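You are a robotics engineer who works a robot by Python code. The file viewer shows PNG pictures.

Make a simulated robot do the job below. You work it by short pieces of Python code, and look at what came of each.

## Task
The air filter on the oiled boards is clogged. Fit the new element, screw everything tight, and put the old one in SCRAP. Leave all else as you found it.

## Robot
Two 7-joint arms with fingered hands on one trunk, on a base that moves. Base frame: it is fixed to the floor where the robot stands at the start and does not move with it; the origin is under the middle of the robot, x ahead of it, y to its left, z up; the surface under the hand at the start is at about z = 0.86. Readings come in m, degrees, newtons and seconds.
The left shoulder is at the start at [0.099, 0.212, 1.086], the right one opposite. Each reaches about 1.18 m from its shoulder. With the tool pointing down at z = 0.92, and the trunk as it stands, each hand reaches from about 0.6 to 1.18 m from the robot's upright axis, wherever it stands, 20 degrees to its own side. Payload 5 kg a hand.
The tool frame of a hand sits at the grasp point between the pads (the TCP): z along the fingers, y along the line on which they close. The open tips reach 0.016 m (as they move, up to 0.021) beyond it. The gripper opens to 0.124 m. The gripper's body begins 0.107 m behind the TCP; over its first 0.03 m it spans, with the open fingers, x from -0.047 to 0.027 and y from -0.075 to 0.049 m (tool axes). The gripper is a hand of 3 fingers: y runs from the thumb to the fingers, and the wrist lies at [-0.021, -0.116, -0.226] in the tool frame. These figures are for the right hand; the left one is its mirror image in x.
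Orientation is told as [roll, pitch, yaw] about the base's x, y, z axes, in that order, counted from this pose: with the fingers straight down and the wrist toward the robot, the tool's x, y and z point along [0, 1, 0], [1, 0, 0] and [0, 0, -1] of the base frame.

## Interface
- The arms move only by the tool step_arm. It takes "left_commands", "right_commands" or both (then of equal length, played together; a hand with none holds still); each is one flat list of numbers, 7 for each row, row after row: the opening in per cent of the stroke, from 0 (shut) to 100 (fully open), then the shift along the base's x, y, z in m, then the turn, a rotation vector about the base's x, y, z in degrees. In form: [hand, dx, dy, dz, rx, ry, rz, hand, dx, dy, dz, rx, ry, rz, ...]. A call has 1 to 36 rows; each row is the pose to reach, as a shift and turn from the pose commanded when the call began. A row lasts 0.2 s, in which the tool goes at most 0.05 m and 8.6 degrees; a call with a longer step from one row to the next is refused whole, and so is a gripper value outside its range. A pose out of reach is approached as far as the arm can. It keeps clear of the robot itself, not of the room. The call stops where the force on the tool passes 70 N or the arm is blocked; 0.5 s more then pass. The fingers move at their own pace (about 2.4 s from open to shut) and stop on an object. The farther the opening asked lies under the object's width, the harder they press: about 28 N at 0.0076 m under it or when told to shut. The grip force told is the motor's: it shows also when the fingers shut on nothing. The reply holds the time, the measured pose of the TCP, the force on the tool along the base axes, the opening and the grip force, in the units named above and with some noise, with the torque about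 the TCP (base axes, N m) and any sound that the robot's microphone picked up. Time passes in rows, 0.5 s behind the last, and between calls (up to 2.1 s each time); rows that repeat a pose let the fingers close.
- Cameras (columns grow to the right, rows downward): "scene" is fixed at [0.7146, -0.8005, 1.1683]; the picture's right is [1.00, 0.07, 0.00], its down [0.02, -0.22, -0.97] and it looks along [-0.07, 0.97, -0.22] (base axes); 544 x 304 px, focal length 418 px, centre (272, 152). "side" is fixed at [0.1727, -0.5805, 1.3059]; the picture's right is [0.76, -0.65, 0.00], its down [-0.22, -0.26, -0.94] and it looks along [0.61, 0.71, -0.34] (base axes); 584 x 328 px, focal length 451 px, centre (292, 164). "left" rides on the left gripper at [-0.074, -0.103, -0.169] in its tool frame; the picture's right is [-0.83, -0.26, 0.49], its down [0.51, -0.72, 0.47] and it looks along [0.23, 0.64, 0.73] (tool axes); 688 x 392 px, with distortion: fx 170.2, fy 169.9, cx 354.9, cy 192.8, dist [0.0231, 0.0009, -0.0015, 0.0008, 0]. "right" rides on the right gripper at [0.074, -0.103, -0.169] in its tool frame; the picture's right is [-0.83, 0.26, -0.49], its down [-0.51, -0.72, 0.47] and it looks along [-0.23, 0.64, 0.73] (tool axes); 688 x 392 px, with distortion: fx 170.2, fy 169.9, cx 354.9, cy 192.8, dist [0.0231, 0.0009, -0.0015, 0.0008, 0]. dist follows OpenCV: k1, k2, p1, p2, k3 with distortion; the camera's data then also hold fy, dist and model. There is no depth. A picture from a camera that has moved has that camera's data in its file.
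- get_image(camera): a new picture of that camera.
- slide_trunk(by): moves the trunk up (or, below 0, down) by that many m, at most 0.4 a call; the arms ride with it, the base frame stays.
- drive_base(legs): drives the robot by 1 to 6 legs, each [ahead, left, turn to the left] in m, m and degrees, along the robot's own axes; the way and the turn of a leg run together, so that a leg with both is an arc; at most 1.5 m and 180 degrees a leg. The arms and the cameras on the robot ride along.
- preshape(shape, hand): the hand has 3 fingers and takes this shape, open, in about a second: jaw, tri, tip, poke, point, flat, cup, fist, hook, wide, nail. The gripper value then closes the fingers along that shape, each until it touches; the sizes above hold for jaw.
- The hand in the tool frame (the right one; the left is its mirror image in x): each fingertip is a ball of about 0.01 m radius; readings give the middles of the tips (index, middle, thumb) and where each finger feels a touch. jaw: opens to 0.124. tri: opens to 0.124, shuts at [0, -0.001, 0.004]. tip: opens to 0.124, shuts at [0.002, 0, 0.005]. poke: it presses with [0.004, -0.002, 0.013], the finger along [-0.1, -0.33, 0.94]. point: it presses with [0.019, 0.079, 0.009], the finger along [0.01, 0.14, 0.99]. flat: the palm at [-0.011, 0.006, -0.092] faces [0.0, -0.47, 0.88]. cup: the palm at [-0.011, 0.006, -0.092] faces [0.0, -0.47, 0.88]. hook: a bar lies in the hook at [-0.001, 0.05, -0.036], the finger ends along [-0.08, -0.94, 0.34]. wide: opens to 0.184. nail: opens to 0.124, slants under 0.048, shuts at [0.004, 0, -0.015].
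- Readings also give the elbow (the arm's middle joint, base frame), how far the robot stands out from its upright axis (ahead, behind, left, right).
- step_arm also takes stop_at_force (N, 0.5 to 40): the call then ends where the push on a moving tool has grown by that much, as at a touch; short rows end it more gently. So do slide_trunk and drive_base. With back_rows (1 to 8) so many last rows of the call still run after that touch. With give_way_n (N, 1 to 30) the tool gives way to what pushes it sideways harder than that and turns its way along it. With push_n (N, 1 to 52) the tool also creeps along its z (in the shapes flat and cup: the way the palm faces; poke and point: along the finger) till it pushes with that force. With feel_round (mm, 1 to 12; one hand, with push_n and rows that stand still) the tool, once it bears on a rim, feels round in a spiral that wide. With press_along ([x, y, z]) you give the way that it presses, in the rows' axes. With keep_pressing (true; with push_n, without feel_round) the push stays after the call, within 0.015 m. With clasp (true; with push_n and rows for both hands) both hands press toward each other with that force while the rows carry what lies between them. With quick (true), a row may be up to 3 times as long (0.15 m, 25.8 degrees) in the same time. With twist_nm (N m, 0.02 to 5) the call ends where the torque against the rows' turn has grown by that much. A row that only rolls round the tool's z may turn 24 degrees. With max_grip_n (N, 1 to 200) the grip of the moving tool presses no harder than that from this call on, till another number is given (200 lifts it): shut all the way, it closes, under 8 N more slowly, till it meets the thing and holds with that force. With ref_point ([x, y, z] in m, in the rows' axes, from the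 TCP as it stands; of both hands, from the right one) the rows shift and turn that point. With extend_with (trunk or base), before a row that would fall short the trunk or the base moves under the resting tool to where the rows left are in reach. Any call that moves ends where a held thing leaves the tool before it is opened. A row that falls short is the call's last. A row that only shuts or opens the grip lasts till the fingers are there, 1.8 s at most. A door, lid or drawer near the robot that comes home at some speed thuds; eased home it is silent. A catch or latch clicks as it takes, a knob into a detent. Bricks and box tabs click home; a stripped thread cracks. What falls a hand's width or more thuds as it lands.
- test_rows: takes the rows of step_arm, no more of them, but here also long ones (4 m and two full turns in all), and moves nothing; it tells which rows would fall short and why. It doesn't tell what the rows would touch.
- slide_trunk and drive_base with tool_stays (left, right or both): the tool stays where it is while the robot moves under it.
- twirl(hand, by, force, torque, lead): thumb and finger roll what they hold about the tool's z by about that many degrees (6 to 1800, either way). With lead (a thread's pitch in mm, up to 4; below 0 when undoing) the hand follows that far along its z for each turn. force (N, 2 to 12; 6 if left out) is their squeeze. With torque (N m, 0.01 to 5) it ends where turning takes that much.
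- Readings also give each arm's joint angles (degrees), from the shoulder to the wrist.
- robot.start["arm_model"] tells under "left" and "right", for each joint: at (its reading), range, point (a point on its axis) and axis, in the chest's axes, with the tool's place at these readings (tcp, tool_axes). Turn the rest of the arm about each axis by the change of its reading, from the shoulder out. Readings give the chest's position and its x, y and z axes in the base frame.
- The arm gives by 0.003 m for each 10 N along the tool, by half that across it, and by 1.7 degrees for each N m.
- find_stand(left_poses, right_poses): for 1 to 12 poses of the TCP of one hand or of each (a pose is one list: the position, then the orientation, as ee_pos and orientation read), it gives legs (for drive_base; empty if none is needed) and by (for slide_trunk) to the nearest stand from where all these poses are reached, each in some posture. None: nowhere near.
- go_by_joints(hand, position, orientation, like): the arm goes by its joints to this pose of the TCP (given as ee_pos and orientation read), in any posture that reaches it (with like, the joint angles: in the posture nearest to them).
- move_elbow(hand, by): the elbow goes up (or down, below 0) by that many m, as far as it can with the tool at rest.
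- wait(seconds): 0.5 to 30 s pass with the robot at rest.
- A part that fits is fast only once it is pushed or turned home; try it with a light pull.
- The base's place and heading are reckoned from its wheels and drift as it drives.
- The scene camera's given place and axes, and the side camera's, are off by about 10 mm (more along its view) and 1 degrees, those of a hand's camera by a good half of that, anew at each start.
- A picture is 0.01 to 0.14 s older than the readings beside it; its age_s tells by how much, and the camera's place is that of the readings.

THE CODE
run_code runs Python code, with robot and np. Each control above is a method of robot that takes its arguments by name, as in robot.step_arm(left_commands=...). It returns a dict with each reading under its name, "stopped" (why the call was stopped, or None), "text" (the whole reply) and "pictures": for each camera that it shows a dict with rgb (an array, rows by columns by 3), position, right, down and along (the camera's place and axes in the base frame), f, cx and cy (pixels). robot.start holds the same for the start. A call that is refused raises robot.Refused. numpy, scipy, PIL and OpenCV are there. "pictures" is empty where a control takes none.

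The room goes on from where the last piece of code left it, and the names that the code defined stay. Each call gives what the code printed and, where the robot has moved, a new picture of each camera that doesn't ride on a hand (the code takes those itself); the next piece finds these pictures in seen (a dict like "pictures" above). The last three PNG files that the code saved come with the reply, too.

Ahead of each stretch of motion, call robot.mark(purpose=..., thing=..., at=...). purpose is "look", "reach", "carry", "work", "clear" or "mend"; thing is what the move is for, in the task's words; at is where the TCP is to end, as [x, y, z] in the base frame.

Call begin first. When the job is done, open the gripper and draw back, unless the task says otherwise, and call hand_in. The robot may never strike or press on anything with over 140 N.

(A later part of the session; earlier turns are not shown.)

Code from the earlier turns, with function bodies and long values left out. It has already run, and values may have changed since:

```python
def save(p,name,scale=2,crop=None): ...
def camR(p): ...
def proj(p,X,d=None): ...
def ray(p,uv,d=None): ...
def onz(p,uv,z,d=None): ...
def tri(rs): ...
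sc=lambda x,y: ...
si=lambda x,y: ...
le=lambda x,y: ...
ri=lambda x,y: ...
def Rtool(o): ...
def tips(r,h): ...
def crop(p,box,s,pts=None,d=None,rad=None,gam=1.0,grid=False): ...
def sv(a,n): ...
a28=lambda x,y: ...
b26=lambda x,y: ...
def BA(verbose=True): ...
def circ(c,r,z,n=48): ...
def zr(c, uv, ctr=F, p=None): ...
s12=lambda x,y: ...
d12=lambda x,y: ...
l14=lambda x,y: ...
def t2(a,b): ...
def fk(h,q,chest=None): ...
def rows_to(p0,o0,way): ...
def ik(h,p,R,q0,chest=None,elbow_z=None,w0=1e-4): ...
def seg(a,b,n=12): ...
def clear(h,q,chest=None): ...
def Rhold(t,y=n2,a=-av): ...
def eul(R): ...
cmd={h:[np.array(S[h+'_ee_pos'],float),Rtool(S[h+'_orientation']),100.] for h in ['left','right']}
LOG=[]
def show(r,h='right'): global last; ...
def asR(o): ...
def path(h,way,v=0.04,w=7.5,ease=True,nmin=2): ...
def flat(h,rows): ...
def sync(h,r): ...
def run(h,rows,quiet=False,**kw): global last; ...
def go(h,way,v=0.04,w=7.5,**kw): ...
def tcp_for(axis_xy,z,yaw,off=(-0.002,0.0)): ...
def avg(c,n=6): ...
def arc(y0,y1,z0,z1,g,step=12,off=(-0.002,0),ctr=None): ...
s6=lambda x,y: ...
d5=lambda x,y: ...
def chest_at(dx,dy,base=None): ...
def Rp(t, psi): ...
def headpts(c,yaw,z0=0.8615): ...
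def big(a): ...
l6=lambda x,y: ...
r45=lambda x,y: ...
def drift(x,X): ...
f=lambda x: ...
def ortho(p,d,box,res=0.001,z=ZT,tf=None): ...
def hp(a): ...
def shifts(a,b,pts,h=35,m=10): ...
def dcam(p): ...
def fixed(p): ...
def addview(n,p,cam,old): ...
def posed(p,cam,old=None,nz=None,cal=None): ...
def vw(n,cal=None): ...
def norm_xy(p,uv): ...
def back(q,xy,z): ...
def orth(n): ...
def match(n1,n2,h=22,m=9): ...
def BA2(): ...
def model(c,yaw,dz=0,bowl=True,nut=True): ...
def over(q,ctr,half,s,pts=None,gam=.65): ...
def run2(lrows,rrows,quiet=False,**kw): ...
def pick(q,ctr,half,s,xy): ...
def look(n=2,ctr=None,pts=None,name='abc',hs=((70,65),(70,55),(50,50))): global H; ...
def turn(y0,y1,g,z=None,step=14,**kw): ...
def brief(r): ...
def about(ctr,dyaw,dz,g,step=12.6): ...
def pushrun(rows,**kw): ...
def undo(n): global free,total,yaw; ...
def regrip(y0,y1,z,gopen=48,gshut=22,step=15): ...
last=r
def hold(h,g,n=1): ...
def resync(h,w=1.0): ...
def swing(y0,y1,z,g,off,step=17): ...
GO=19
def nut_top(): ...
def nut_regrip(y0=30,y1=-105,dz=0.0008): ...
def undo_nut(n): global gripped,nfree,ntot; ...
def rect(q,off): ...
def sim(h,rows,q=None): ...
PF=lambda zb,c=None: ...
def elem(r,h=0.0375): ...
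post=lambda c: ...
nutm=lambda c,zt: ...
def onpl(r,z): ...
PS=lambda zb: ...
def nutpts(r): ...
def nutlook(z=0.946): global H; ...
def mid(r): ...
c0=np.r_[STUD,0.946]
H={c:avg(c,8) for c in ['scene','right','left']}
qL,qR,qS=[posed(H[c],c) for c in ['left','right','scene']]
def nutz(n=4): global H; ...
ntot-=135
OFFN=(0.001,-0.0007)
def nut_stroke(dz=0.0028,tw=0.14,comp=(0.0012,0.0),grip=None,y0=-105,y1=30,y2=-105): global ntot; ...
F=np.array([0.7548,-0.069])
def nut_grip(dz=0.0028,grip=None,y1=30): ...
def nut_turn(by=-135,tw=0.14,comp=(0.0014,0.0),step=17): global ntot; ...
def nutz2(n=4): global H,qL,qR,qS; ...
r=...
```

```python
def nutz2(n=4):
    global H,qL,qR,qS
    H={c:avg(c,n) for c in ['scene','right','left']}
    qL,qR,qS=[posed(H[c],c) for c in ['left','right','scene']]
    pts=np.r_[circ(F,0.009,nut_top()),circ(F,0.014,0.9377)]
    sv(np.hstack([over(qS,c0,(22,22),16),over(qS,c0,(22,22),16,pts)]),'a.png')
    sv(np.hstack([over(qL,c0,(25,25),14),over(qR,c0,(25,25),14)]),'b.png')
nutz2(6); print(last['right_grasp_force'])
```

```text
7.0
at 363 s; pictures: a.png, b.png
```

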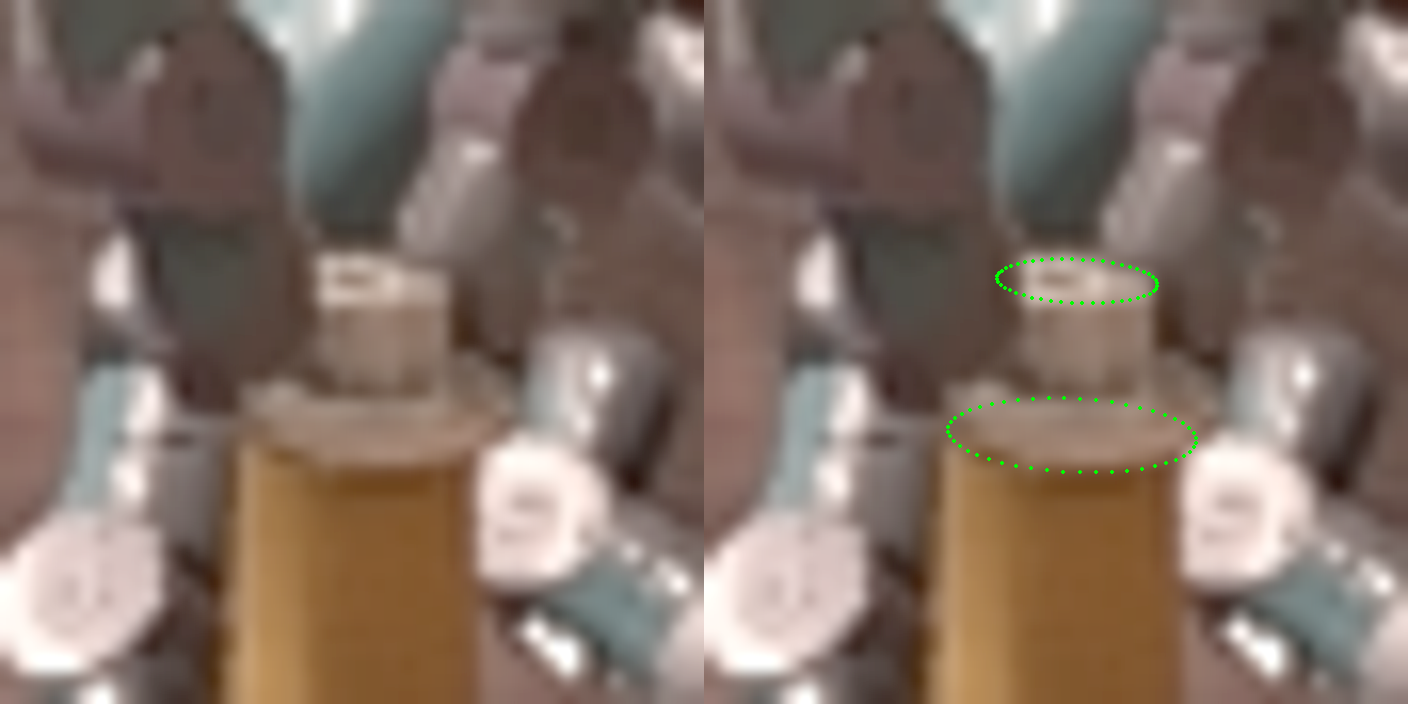

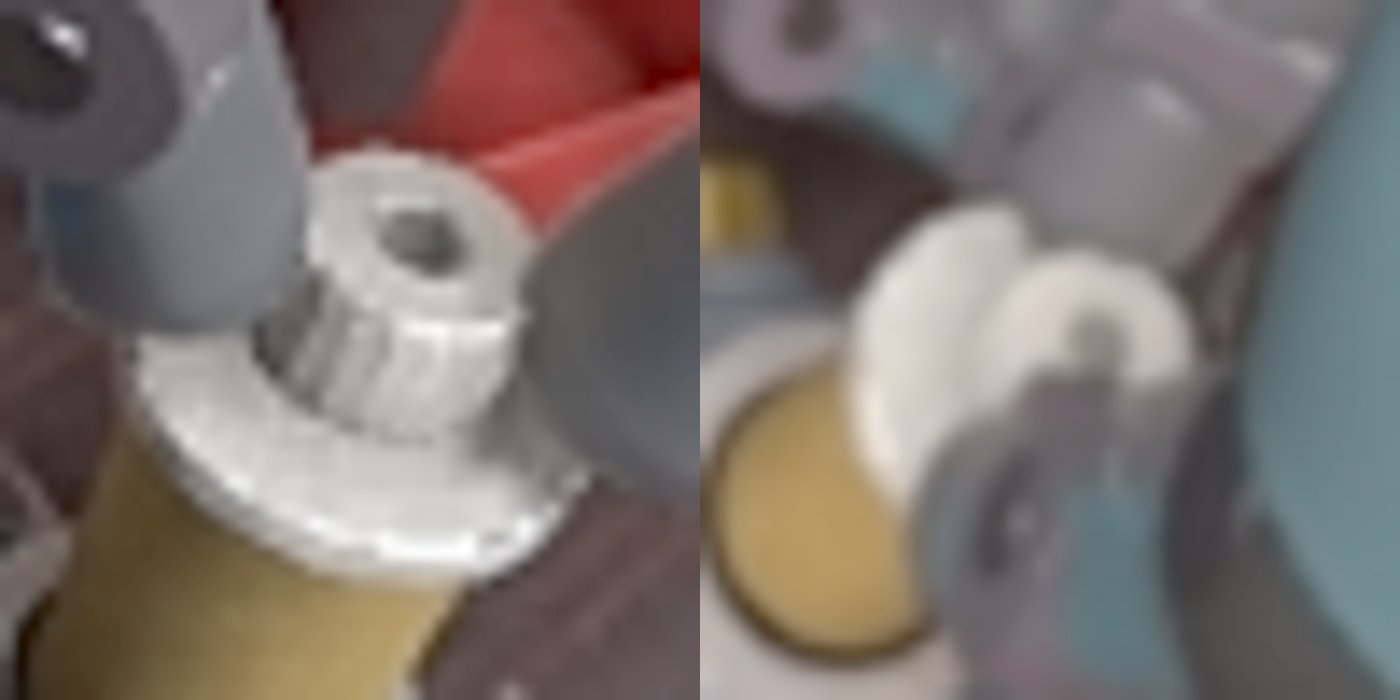

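```python
X,e=tri([pick(qL,c0,(25,25),14,(422,240)),pick(qR,c0,(25,25),14,(402,345)),pick(qS,c0,(22,22),16,(355,280))]); print(X,e)
F=np.array([0.7541,-0.0692])
r=nut_turn(comp=(0.001,0))
for i in range(4):
    if r['stopped'] or abs(r['right_torque'][2])>0.1: break
    r=nut_grip(dz=0.003); r=nut_turn(comp=(0.001,0))
print(ntot,nut_top()); nutz2()
```

```text
[ 0.75338244 -0.06903559  0.95610888] [1.4, 0.8, 0.6]
t 364.7 None R [0.7516, -0.0723, 0.9588] [0.0, 0.1, -105.3] F [3.5, 0.5, 1.3] T [-0.03, -0.01, 0.01] w 0.0139 12.2 | L F [-2.2, 0.5, -0.8] T [-0.04, -0.06, -0.04] 0.0478 [0.5493, 0.5163, 1.1773]
     [[-0.0004, 0.0115, 0.0104], None, [0.0002, -0.0088, 0.0029]]
t 369.1 None R [0.7528, -0.0694, 0.9585] [-0.3, -0.1, 30.1] F [-0.8, 0.2, -0.4] T [0.04, -0.09, 0.05] w 0.0103 12.4 | L F [0.8, -0.7, -0.4] T [0.0, 0.02, 0.01] 0.0478 [0.5493, 0.5163, 1.1773]
     [[0.0003, 0.0136, 0.0105], None, [-0.0003, -0.0089, 0.0042]]
t 371.2 None R [0.7527, -0.0696, 0.9589] [-0.1, 0.3, -105.2] F [2.8, -0.5, 1.0] T [-0.02, 0.0, 0.05] w 0.0103 11.8 | L F [-2.2, 1.2, 0.3] T [0.03, -0.1, -0.06] 0.0478 [0.5493, 0.5163, 1.1773]
     [[0.0008, 0.0122, 0.0088], None, [-0.0003, -0.0093, 0.0042]]
t 375.6 None R [0.7542, -0.0687, 0.9577] [-0.2, 0.0, 30.2] F [1.5, -0.6, -0.2] T [0.06, -0.07, 0.02] w 0.0134 12.3 | L F [-0.8, -0.6, 0.1] T [0.0, -0.02, 0.01] 0.0481 [0.5513, 0.5161, 1.1753]
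     [[-0.0015, 0.0125, 0.0108], None, [-0.0002, -0.0089, 0.0033]]
t 377.7 None R [0.7517, -0.07, 0.957] [0.0, 0.2, -105.1] F [1.3, -1.6, 0.7] T [-0.05, 0.01, 0.0] w 0.0131 10.5 | L F [-1.0, 1.7, 0.5] T [0.0, 0.03, -0.1] 0.0481 [0.5469, 0.5154, 1.1762]
     [[0.0005, 0.012, 0.0107], None, [0.0006, -0.0089, 0.0027]]
t 381.9 None R [0.7535, -0.0701, 0.9571] [-0.3, 0.1, 30.0] F [0.0, 0.4, -0.3] T [0.01, -0.06, 0.0] w 0.0156 11.0 | L F [-0.2, -0.6, -0.9] T [0.01, -0.03, 0.01] 0.048 [0.5469, 0.5154, 1.1762]
     [[-0.0003, 0.0139, 0.0105], None, [-0.0015, -0.0084, 0.0031]]
t 384.1 None R [0.7517, -0.0703, 0.957] [0.1, 0.0, -105.3] F [4.6, -1.2, 1.2] T [-0.02, -0.01, 0.05] w 0.0142 12.1 | L F [-1.7, 0.1, -0.1] T [0.0, 0.0, -0.09] 0.0479 [0.5469, 0.5154, 1.1762]
     [[-0.0015, 0.0127, 0.0098], None, [0.0002, -0.009, 0.003]]
t 388.4 None R [0.7535, -0.0694, 0.9566] [-0.1, -0.2, 30.0] F [0.7, 0.3, -0.5] T [0.04, -0.1, -0.01] w 0.0144 12.0 | L F [0.2, 0.4, 0.3] T [-0.03, -0.05, 0.0] 0.0481 [0.5469, 0.5154, 1.1762]
     [[-0.0002, 0.0133, 0.0105], None, [0.0003, -0.0088, 0.003]]
t 390.6 None R [0.7506, -0.0704, 0.9571] [0.1, 0.0, -104.9] F [-6.4, -0.2, 2.3] T [-0.05, -0.01, 0.05] w 0.0126 12.1 | L F [4.7, 0.5, -0.2] T [0.11, 0.19, -0.01] 0.048 [0.5514, 0.5155, 1.1724]
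     [[0.0053, 0.0106, 0.0108], None, [0.003, -0.0101, 0.0042]]
-116.60000000000002 0.9539761111111111
at 391 s; pictures: scene, side, a.png, b.png
```

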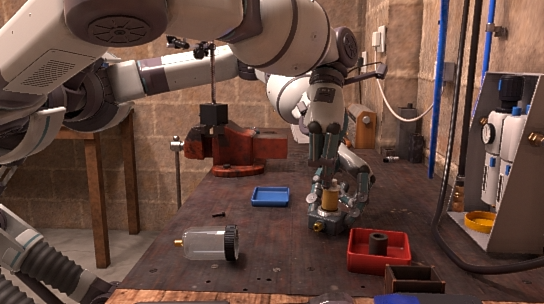

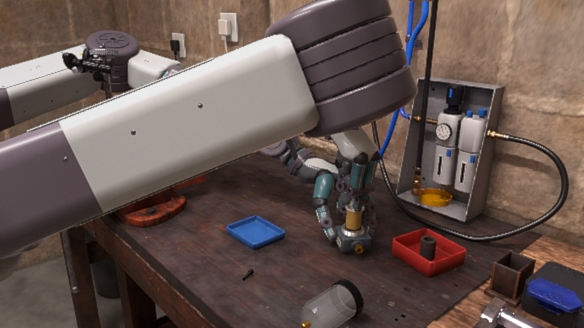

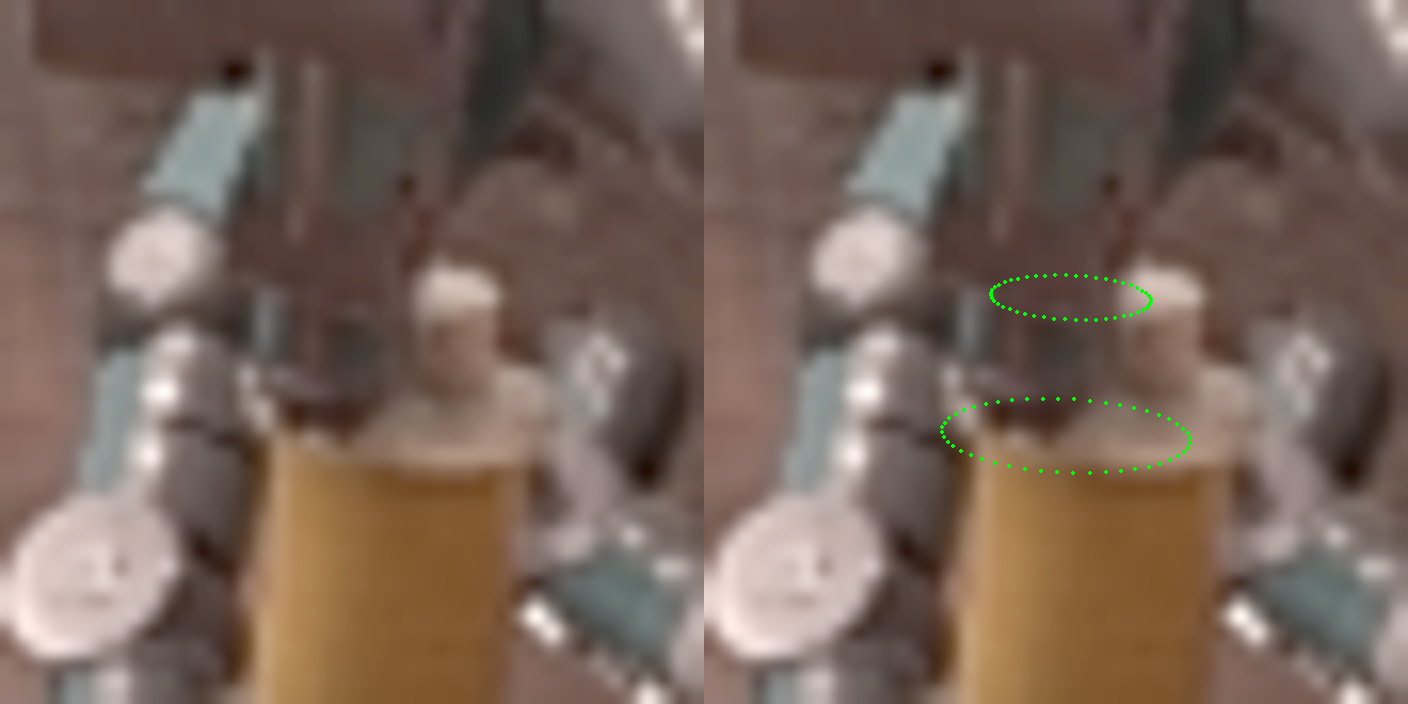

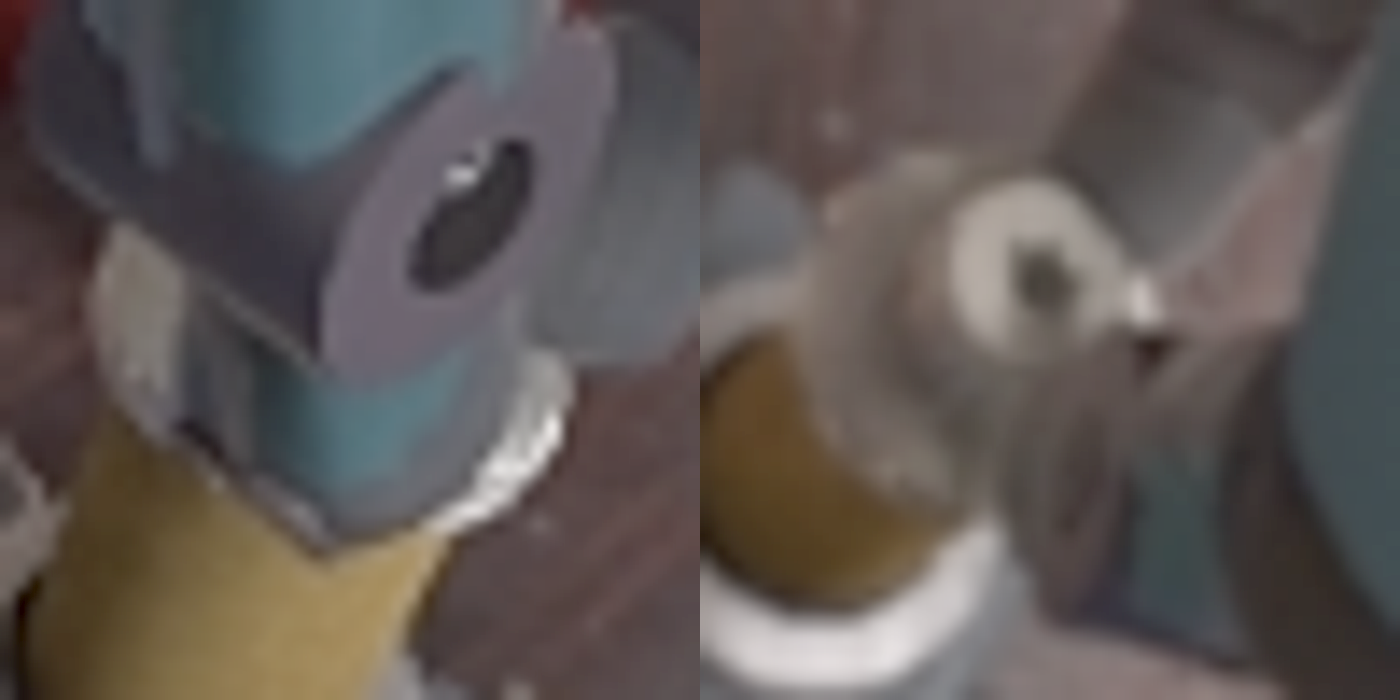

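```python
for r_ in LOG:
    if 200<r_['clock']<206 or r_['clock']<45:
        ex={k:v for k,v in r_.items() if not k.startswith(('left','right')) and k not in('text','pictures','stands out','chest axes','chest position','robot x, y, heading','trunk travel left (down, up)')}
        print(ex, r_.get('right_torque'), r_.get('right_grasp_force'), r_.get('right_orientation'))
print(last['text'])
look(3)
```

```text
{'stopped': None, 'clock': 2.4} [0.02, 0.0, -0.03] 0.0 [-0.2, 0.1, -35.3]
{'stopped': None, 'clock': 3.7} [-0.03, -0.02, -0.01] 0.1 [-0.1, -0.1, -35.1]
{'stopped': None, 'clock': 5.5} [-0.02, -0.02, 0.03] 6.7 [-0.2, -0.1, -35.1]
{'stopped': None, 'clock': 7.0} [-0.02, 0.03, -0.05] 28.0 [-0.5, 0.0, -21.3]
{'stopped': None, 'clock': 11.1} [-0.03, 0.0, 0.02] 28.0 [-0.3, 0.0, -21.3]
{'stopped': None, 'clock': 12.0} [-0.01, -0.01, 0.05] 28.5 [-0.2, 0.0, -21.1]
{'stopped': None, 'clock': 27.7} [-0.01, 0.07, -0.01] 28.0 [-0.3, 0.0, -21.3]
{'stopped': None, 'clock': 39.0} [-0.03, 0.03, 0.03] 0.1 [-0.1, -0.1, -39.9]
{'stopped': None, 'clock': 40.3} [0.02, -0.01, 0.0] 0.1 [-0.2, -0.2, -40.0]
{'stopped': None, 'clock': 41.8} [0.0, -0.02, 0.0] 0.1 [-0.1, -0.2, -40.0]
{'stopped': None, 'clock': 44.2} [0.05, 0.03, -0.04] 27.4 [-0.2, -0.1, -58.0]
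{'stopped': None, 'clock': 204.6, 'fingers rolled': -580.0, 'strokes': 4} [-0.04, -0.02, -0.01] 0.1 [0.9, 0.0, 15.8]
clock: 390.6
left_ee_pos: [0.7625, -0.0594, 0.8821]
left_orientation: [-46.0, 0.3, -29.9]
left_ft_force: [4.7, 0.5, -0.2]
left_torque: [0.11, 0.19, -0.01]
left_gripper_width: 0.048
left_grasp_force: 27.9
left_shape: tip
left_fingertips: [[-0.0005, 0.0363, 0.0046], [0.013, -0.0021, -0.0706], [-0.0021, -0.0361, 0.0038]]
left_touch: [[0.0002, 0.0298, 0.0046], -, [-0.0023, -0.0281, 0.0034]]
left_joint angles: [139.9, 20.6, -115.8, 91.9, 128.3, -14.7, 30.9]
left_elbow: [0.5514, 0.5155, 1.1724]
right_ee_pos: [0.7506, -0.0704, 0.9571]
right_orientation: [0.1, 0.0, -104.9]
right_ft_force: [-6.4, -0.2, 2.3]
right_torque: [-0.05, -0.01, 0.05]
right_gripper_width: 0.0126
right_grasp_force: 12.1
right_shape: tip
right_fingertips: [[0.0029, 0.0134, 0.0052], [-0.0119, -0.002, -0.0706], [-0.0035, -0.0143, 0.0015]]
right_touch: [[0.0053, 0.0106, 0.0108], -, [0.003, -0.0101, 0.0042]]
right_joint angles: [152.5, 34.4, -114.8, 95.3, -82.9, 113.9, -22.5]
right_elbow: [0.4775, -0.2886, 1.2485]
right joints allow a turn about the tool's z of: [210.0, -140.0]
trunk travel left (down, up): [-0.272, 0.292]
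robot x, y, heading: [0.0012, 0.1643, 0.2]
stands out: [0.87, 0.298, 0.439, 0.548]
chest position: [0.0836, 0.1671, 1.0944]
chest axes: [[0.8057, -0.0001, -0.5923], [0.0003, 1.0, 0.0003], [0.5923, -0.0004, 0.8057]]
at 391 s; pictures: a.png, b.png, c.png
```

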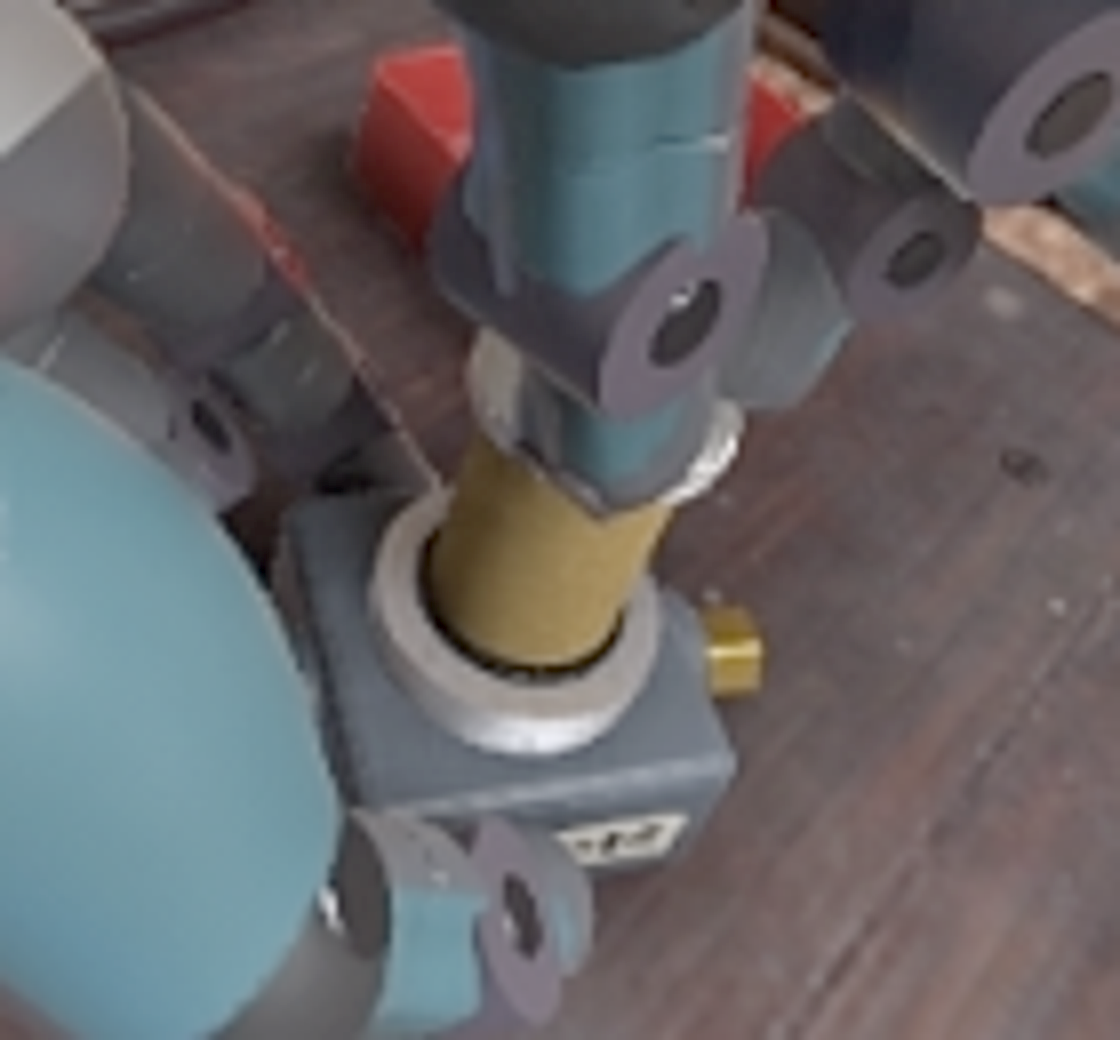

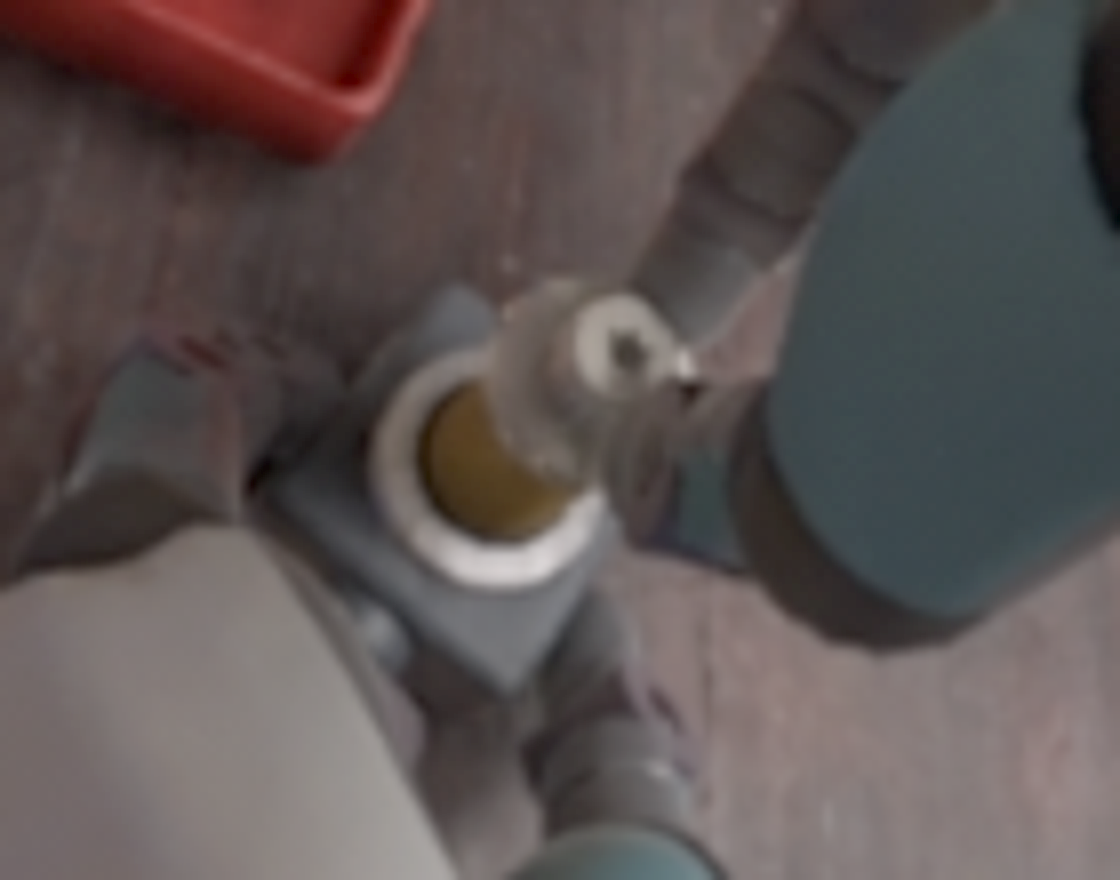

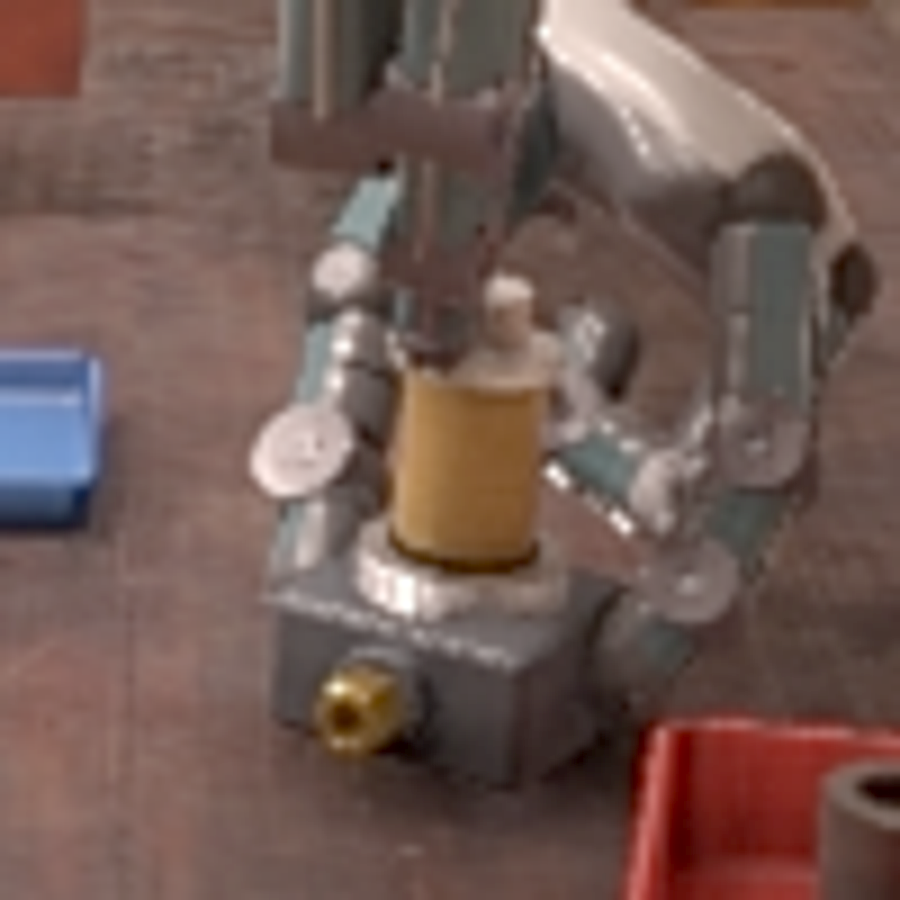

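```python
ntot=0
robot.mark(purpose='work',thing='element nut: regrip for the final tightening',at=[0.754,-0.069,0.957])
rows=hold('right',GO+2)+swing(-105,20,nut_top()+0.0028,GO+2,OFFN)
r=run('right',rows,quiet=True); brief(r)
nutz2(6)
```

```text
t 394.3 None R [0.753, -0.0695, 0.9556] [-0.1, -0.1, 20.1] F [0.1, -1.0, -0.2] T [0.01, 0.01, 0.01] w 0.0271 0.0 | L F [-0.4, 1.2, 1.2] T [0.02, -0.02, 0.01] 0.0479 [0.5503, 0.5183, 1.1747]
at 394 s; pictures: scene, side, a.png, b.png
```

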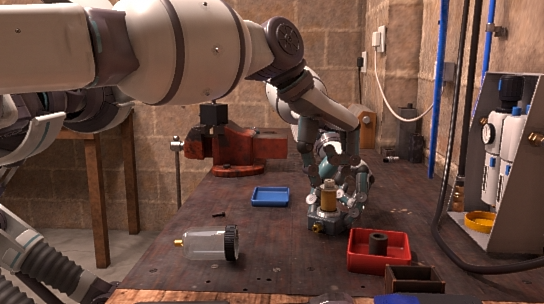

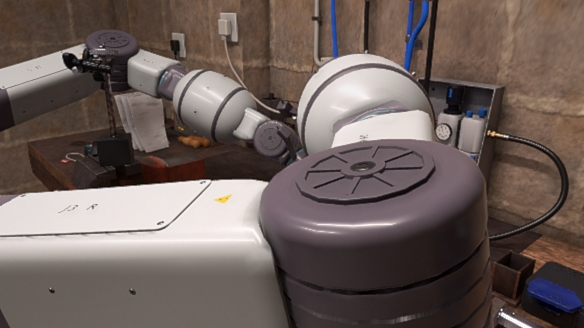

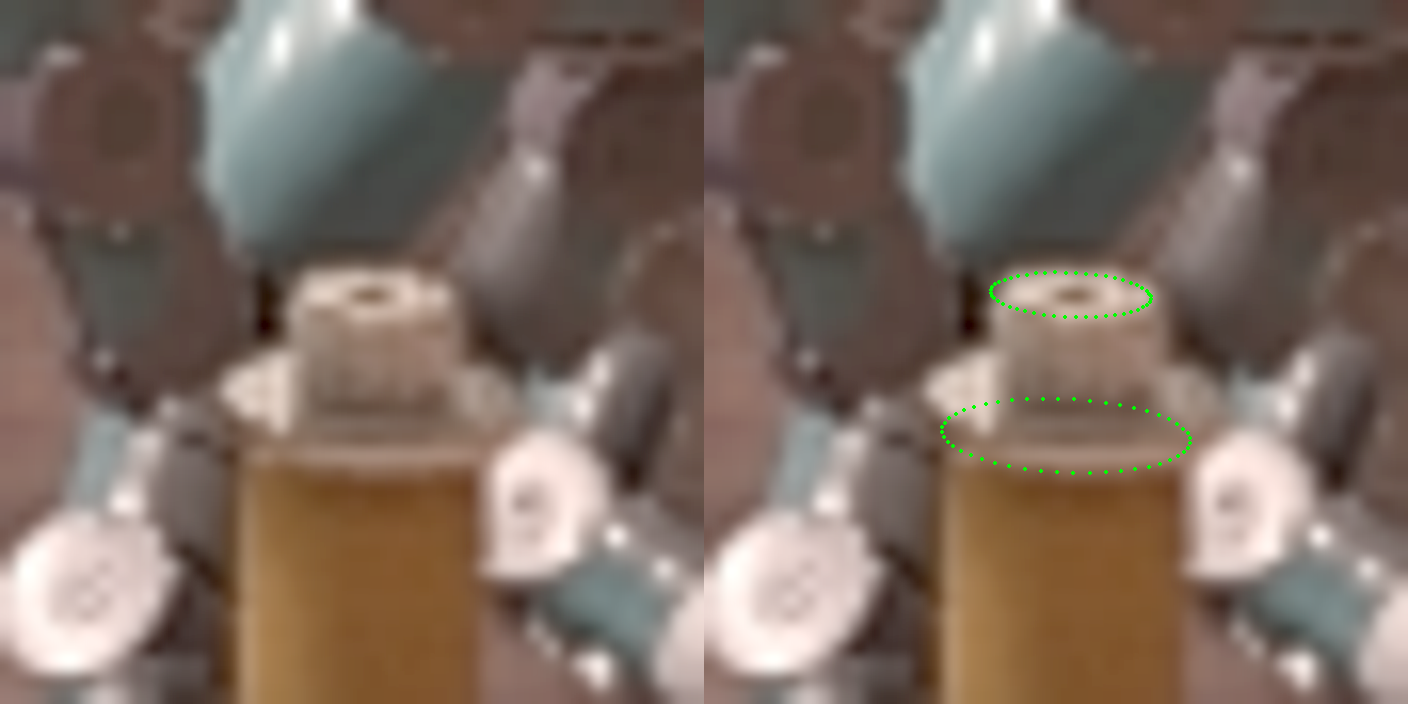

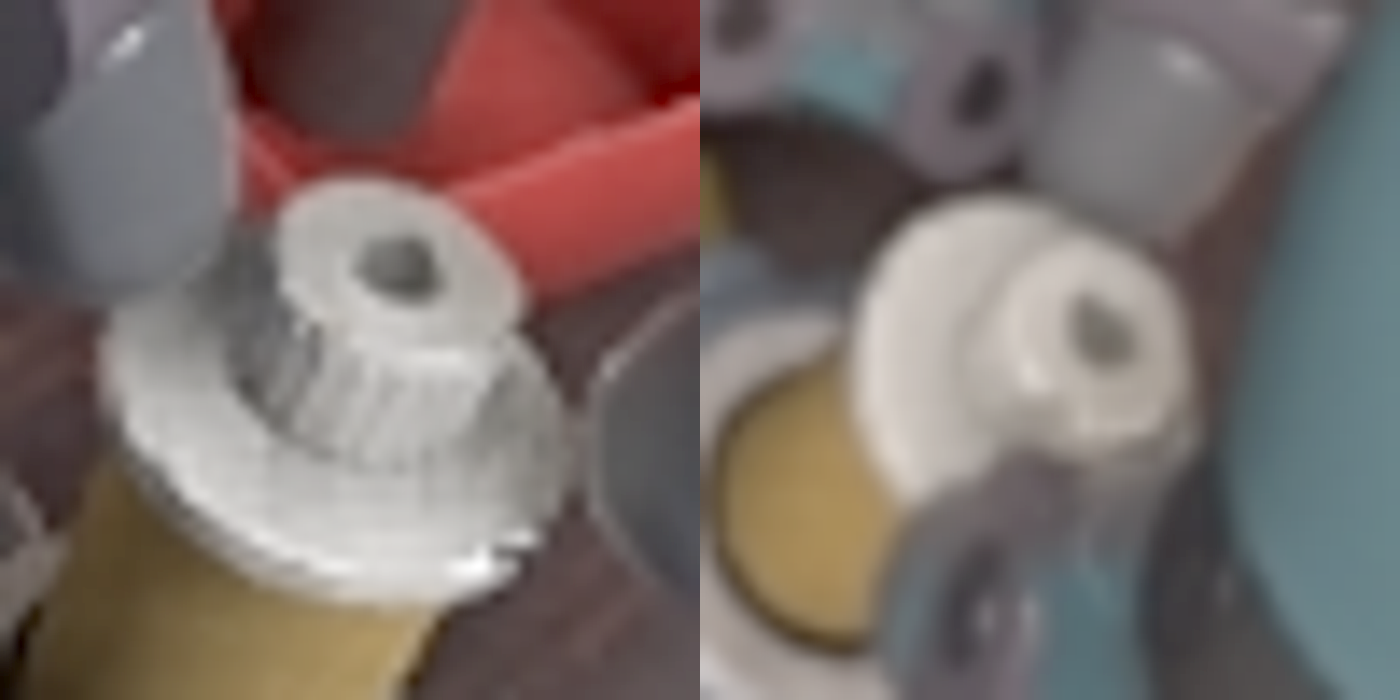

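```python
X,e=tri([pick(qL,c0,(25,25),14,(398,268)),pick(qR,c0,(25,25),14,(402,332)),pick(qS,c0,(22,22),16,(372,295))]); print(X,e)
F=X[:2].copy()
print(last['right_fingertips'])
tgt=tcp_for(F,0.9568,20,(0.0007,-0.0003)); print(tgt, last['right_ee_pos'], cmd['right'][0])
```

```text
[ 0.75494018 -0.06881312  0.95394474] [0.7, 0.7, 0.2]
[[0.0019, 0.0229, 0.0055], [-0.0129, -0.0048, -0.0564], [0.0, -0.0237, 0.0027]]
[ 0.7554615 -0.0693683  0.9568   ] [0.753, -0.0695, 0.9556] [ 0.7550998  -0.06990028  0.9571    ]
at 394 s; pictures: none, as the robot has not moved
```

```python
robot.mark(purpose='work',thing='element nut: tighten it',at=[0.755,-0.069,0.957])
resync('right')
R20=Rtool([0,0,20])
r=run('right',[(GO-3,tgt,R20),(0,tgt,R20)],quiet=True,max_grip_n=20); brief(r); print(r['right_touch'],r['right_fingertips'])
```

```text
t 395.7 None R [0.7559, -0.0686, 0.9582] [0.0, -0.2, 20.0] F [-0.3, 0.1, -0.7] T [0.02, -0.06, -0.05] w 0.0135 20.0 | L F [1.1, 0.1, 0.9] T [-0.04, 0.0, 0.04] 0.0479 [0.5503, 0.5183, 1.1747]
[[0.0024, 0.0097, 0.0074], None, [0.0005, -0.0084, 0.0037]] [[0.0032, 0.0151, 0.0051], [-0.0124, -0.0043, -0.0643], [0.0005, -0.016, 0.0029]]
at 396 s; pictures: scene, side
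```

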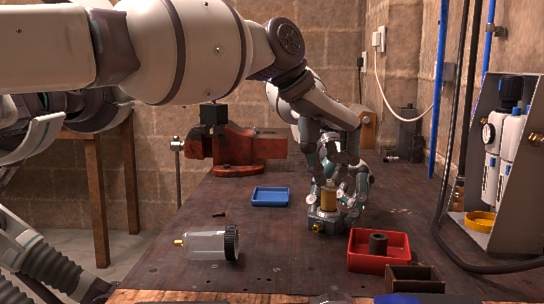

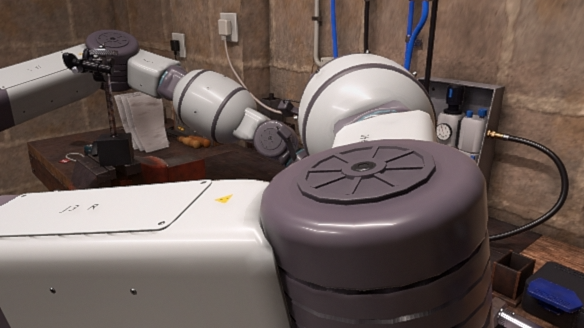

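```python
B0=posed(avg('left',6),'left')
resync('right')
rows=about(F,-54,0,0,step=6); rows+=[rows[-1]]*3
r=pushrun(rows,push_n=2,twist_nm=0.16); brief(r); print(r['right_touch'],r['right_fingertips']); print(r['text'][-300:] if r['stopped'] else '')
print({k:v for k,v in r.items() if 'mean' in k or 'sound' in k})
B1=posed(avg('left',6),'left')
sv(np.hstack([over(B0,c0,(25,25),14),over(B1,c0,(25,25),14)]),'b.png')
```

```text
t 398.7 None R [0.7554, -0.0674, 0.9588] [-0.1, 0.1, -34.2] F [2.9, 6.0, 2.1] T [0.08, -0.04, 0.05] w 0.0087 0.0 | L F [-1.4, -5.7, 6.0] T [0.04, -0.13, -0.01] 0.0479 [0.5482, 0.5132, 1.1757]
Traceback (most recent call last):
  File "code82", line 5, in <module>
    r=pushrun(rows,push_n=2,twist_nm=0.16); brief(r); print(r['right_touch'],r['right_fingertips']); print(r['text'][-300:] if r['stopped'] else '')
                                                            ~^^^^^^^^^^^^^^^
KeyError: 'right_touch'
at 399 s; pictures: scene, side
```

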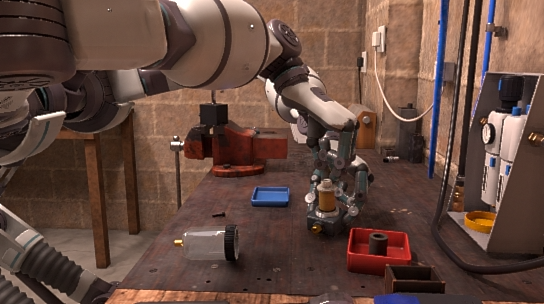

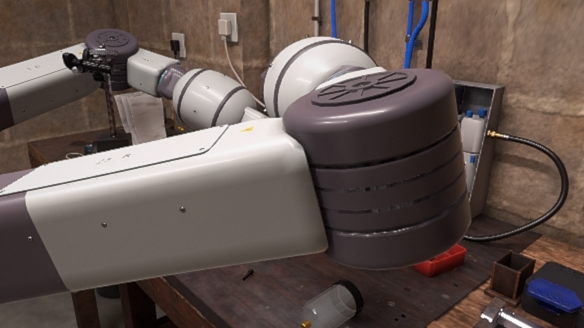

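```python
print(last['text'])
look(4)
```

```text
clock: 398.7
left_ee_pos: [0.76, -0.061, 0.8856]
left_orientation: [-45.7, -0.4, -30.0]
left_ft_force: [-1.4, -5.7, 6.0]
left_mean force: [-2.08, -4.96, 5.47]
left_torque: [0.04, -0.13, -0.01]
left_gripper_width: 0.0479
left_grasp_force: 28.4
left_shape: tip
left_fingertips: [[-0.0009, 0.0358, 0.0049], [0.013, -0.0021, -0.0706], [-0.0008, -0.036, 0.0023]]
left_touch: [[-0.001, 0.0295, 0.005], -, [-0.001, -0.0282, 0.0045]]
left_joint angles: [140.7, 20.4, -116.3, 92.6, 128.0, -13.7, 31.4]
left_elbow: [0.5482, 0.5132, 1.1757]
right_ee_pos: [0.7554, -0.0674, 0.9588]
right_orientation: [-0.1, 0.1, -34.2]
right_ft_force: [2.9, 6.0, 2.1]
right_mean force: [2.71, 5.69, 2.59]
right_torque: [0.08, -0.04, 0.05]
right_gripper_width: 0.0087
right_grasp_force: 0.0
right_shape: tip
right_fingertips: [[0.0043, 0.0057, 0.0024], [-0.0127, -0.0035, -0.0641], [0.0037, -0.0068, 0.0024]]
right_joint angles: [148.8, 50.9, -104.2, 114.6, -112.6, 91.3, -83.8]
right_elbow: [0.4048, -0.3922, 1.2009]
right joints allow a turn about the tool's z of: [280.0, -70.0]
trunk travel left (down, up): [-0.271, 0.292]
robot x, y, heading: [0.0012, 0.1643, 0.2]
stands out: [0.853, 0.298, 0.438, 0.645]
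chest position: [0.0837, 0.1674, 1.0907]
chest axes: [[0.8047, -0.0004, -0.5937], [0.0003, 1.0, -0.0003], [0.5937, 0.0001, 0.8047]]
at 399 s; pictures: a.png, b.png, c.png
```

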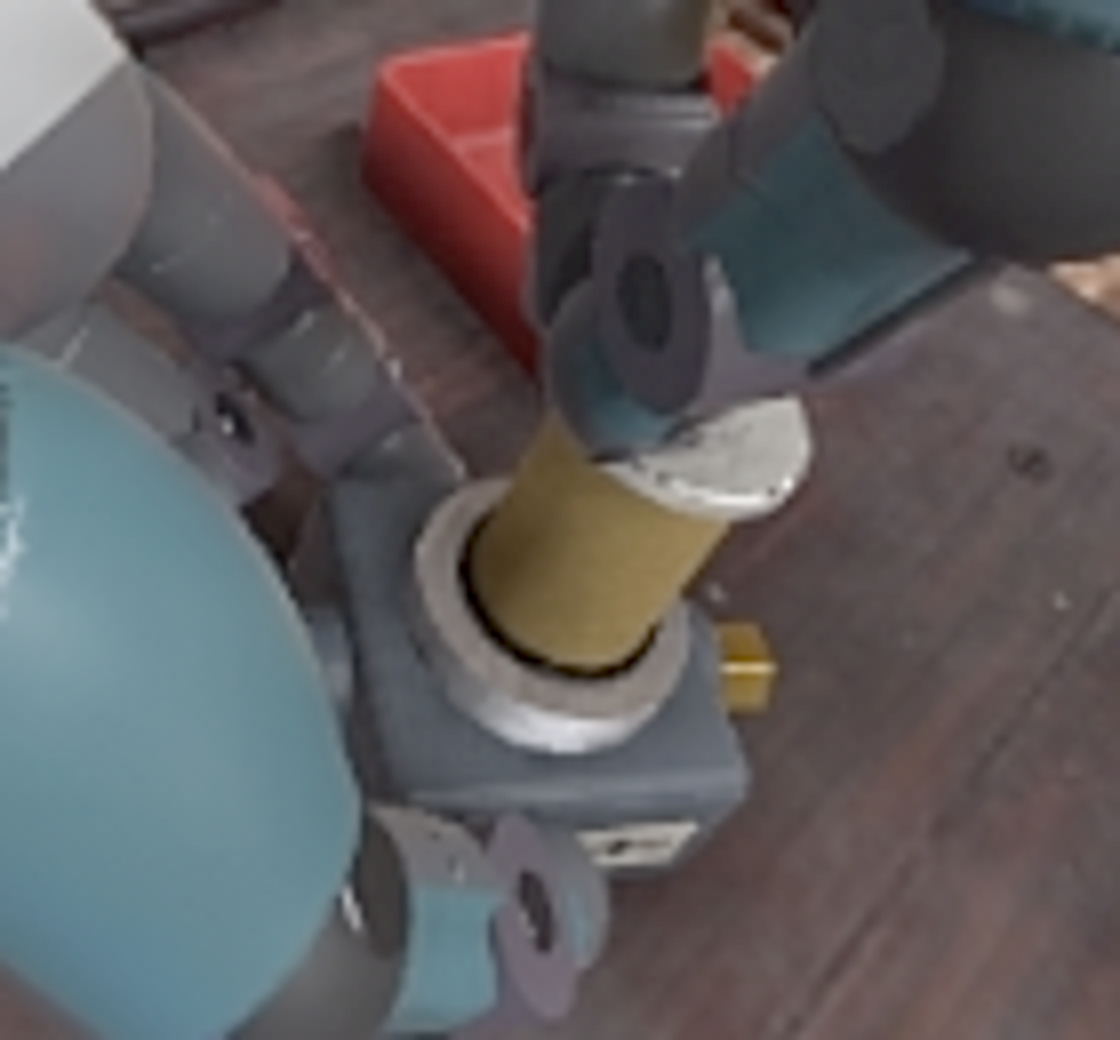

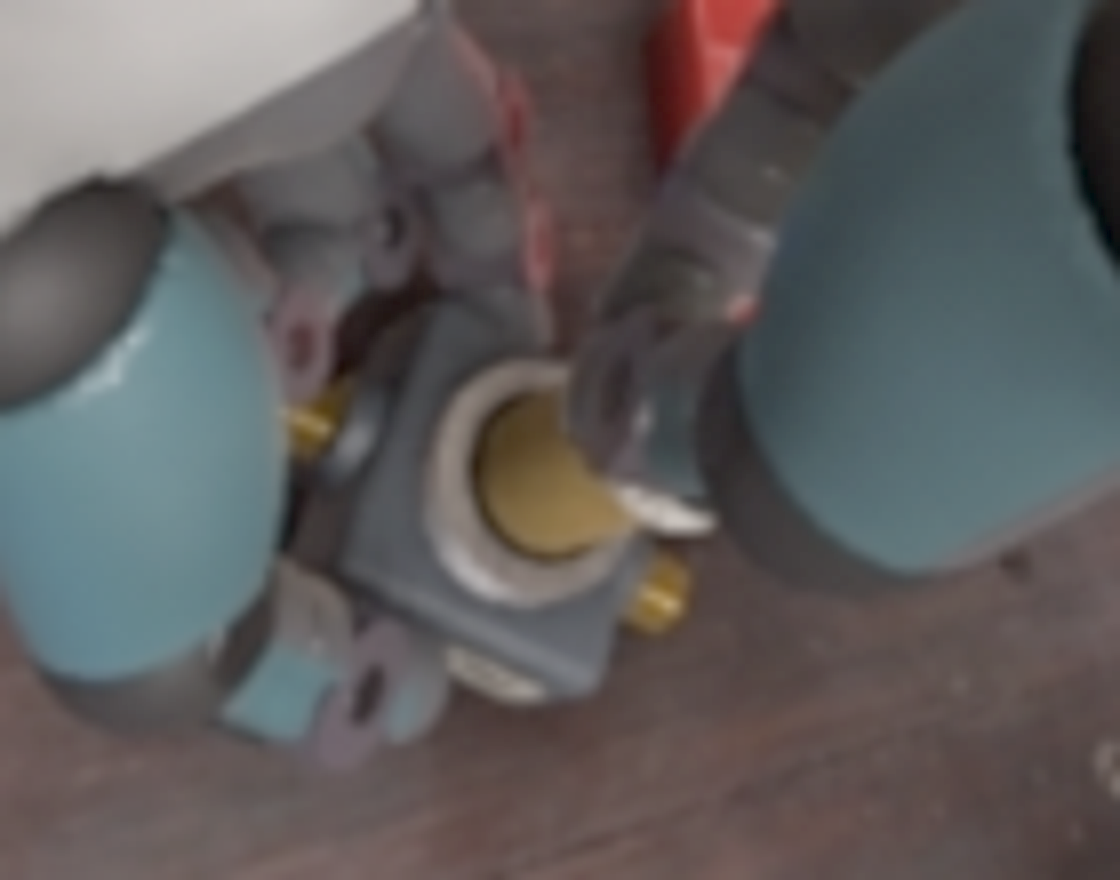

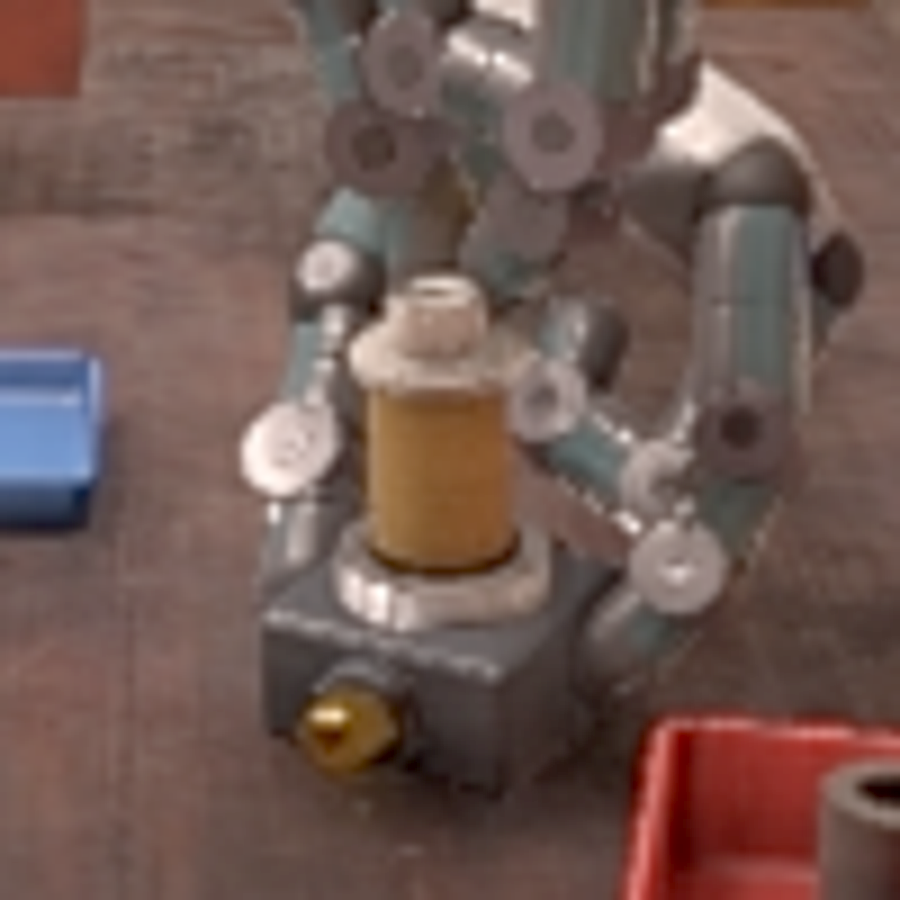

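```python
robot.mark(purpose='mend',thing='element nut: pinch slipped off, take it with three fingers',at=[0.755,-0.069,0.957])
r=robot.preshape(shape='tri',hand='right'); last=r; LOG.append(r); brief(r); print(r['right_fingertips'])
sync('right',r); cmd['right'][2]=100
nutz2(6)
```

```text
t 399.6 None R [0.7538, -0.0706, 0.9588] [0.0, 0.2, -34.2] F [0.3, -1.2, -0.6] T [0.03, -0.01, -0.02] w 0.1187 0.1 | L F [-0.7, -0.6, 0.3] T [-0.08, -0.04, 0.02] 0.0481 [0.5504, 0.5156, 1.1746]
[[0.0117, 0.065, 0.0056], [-0.0119, 0.0648, 0.0057], [-0.0002, -0.0713, 0.0038]]
at 400 s; pictures: scene, side, a.png, b.png
```

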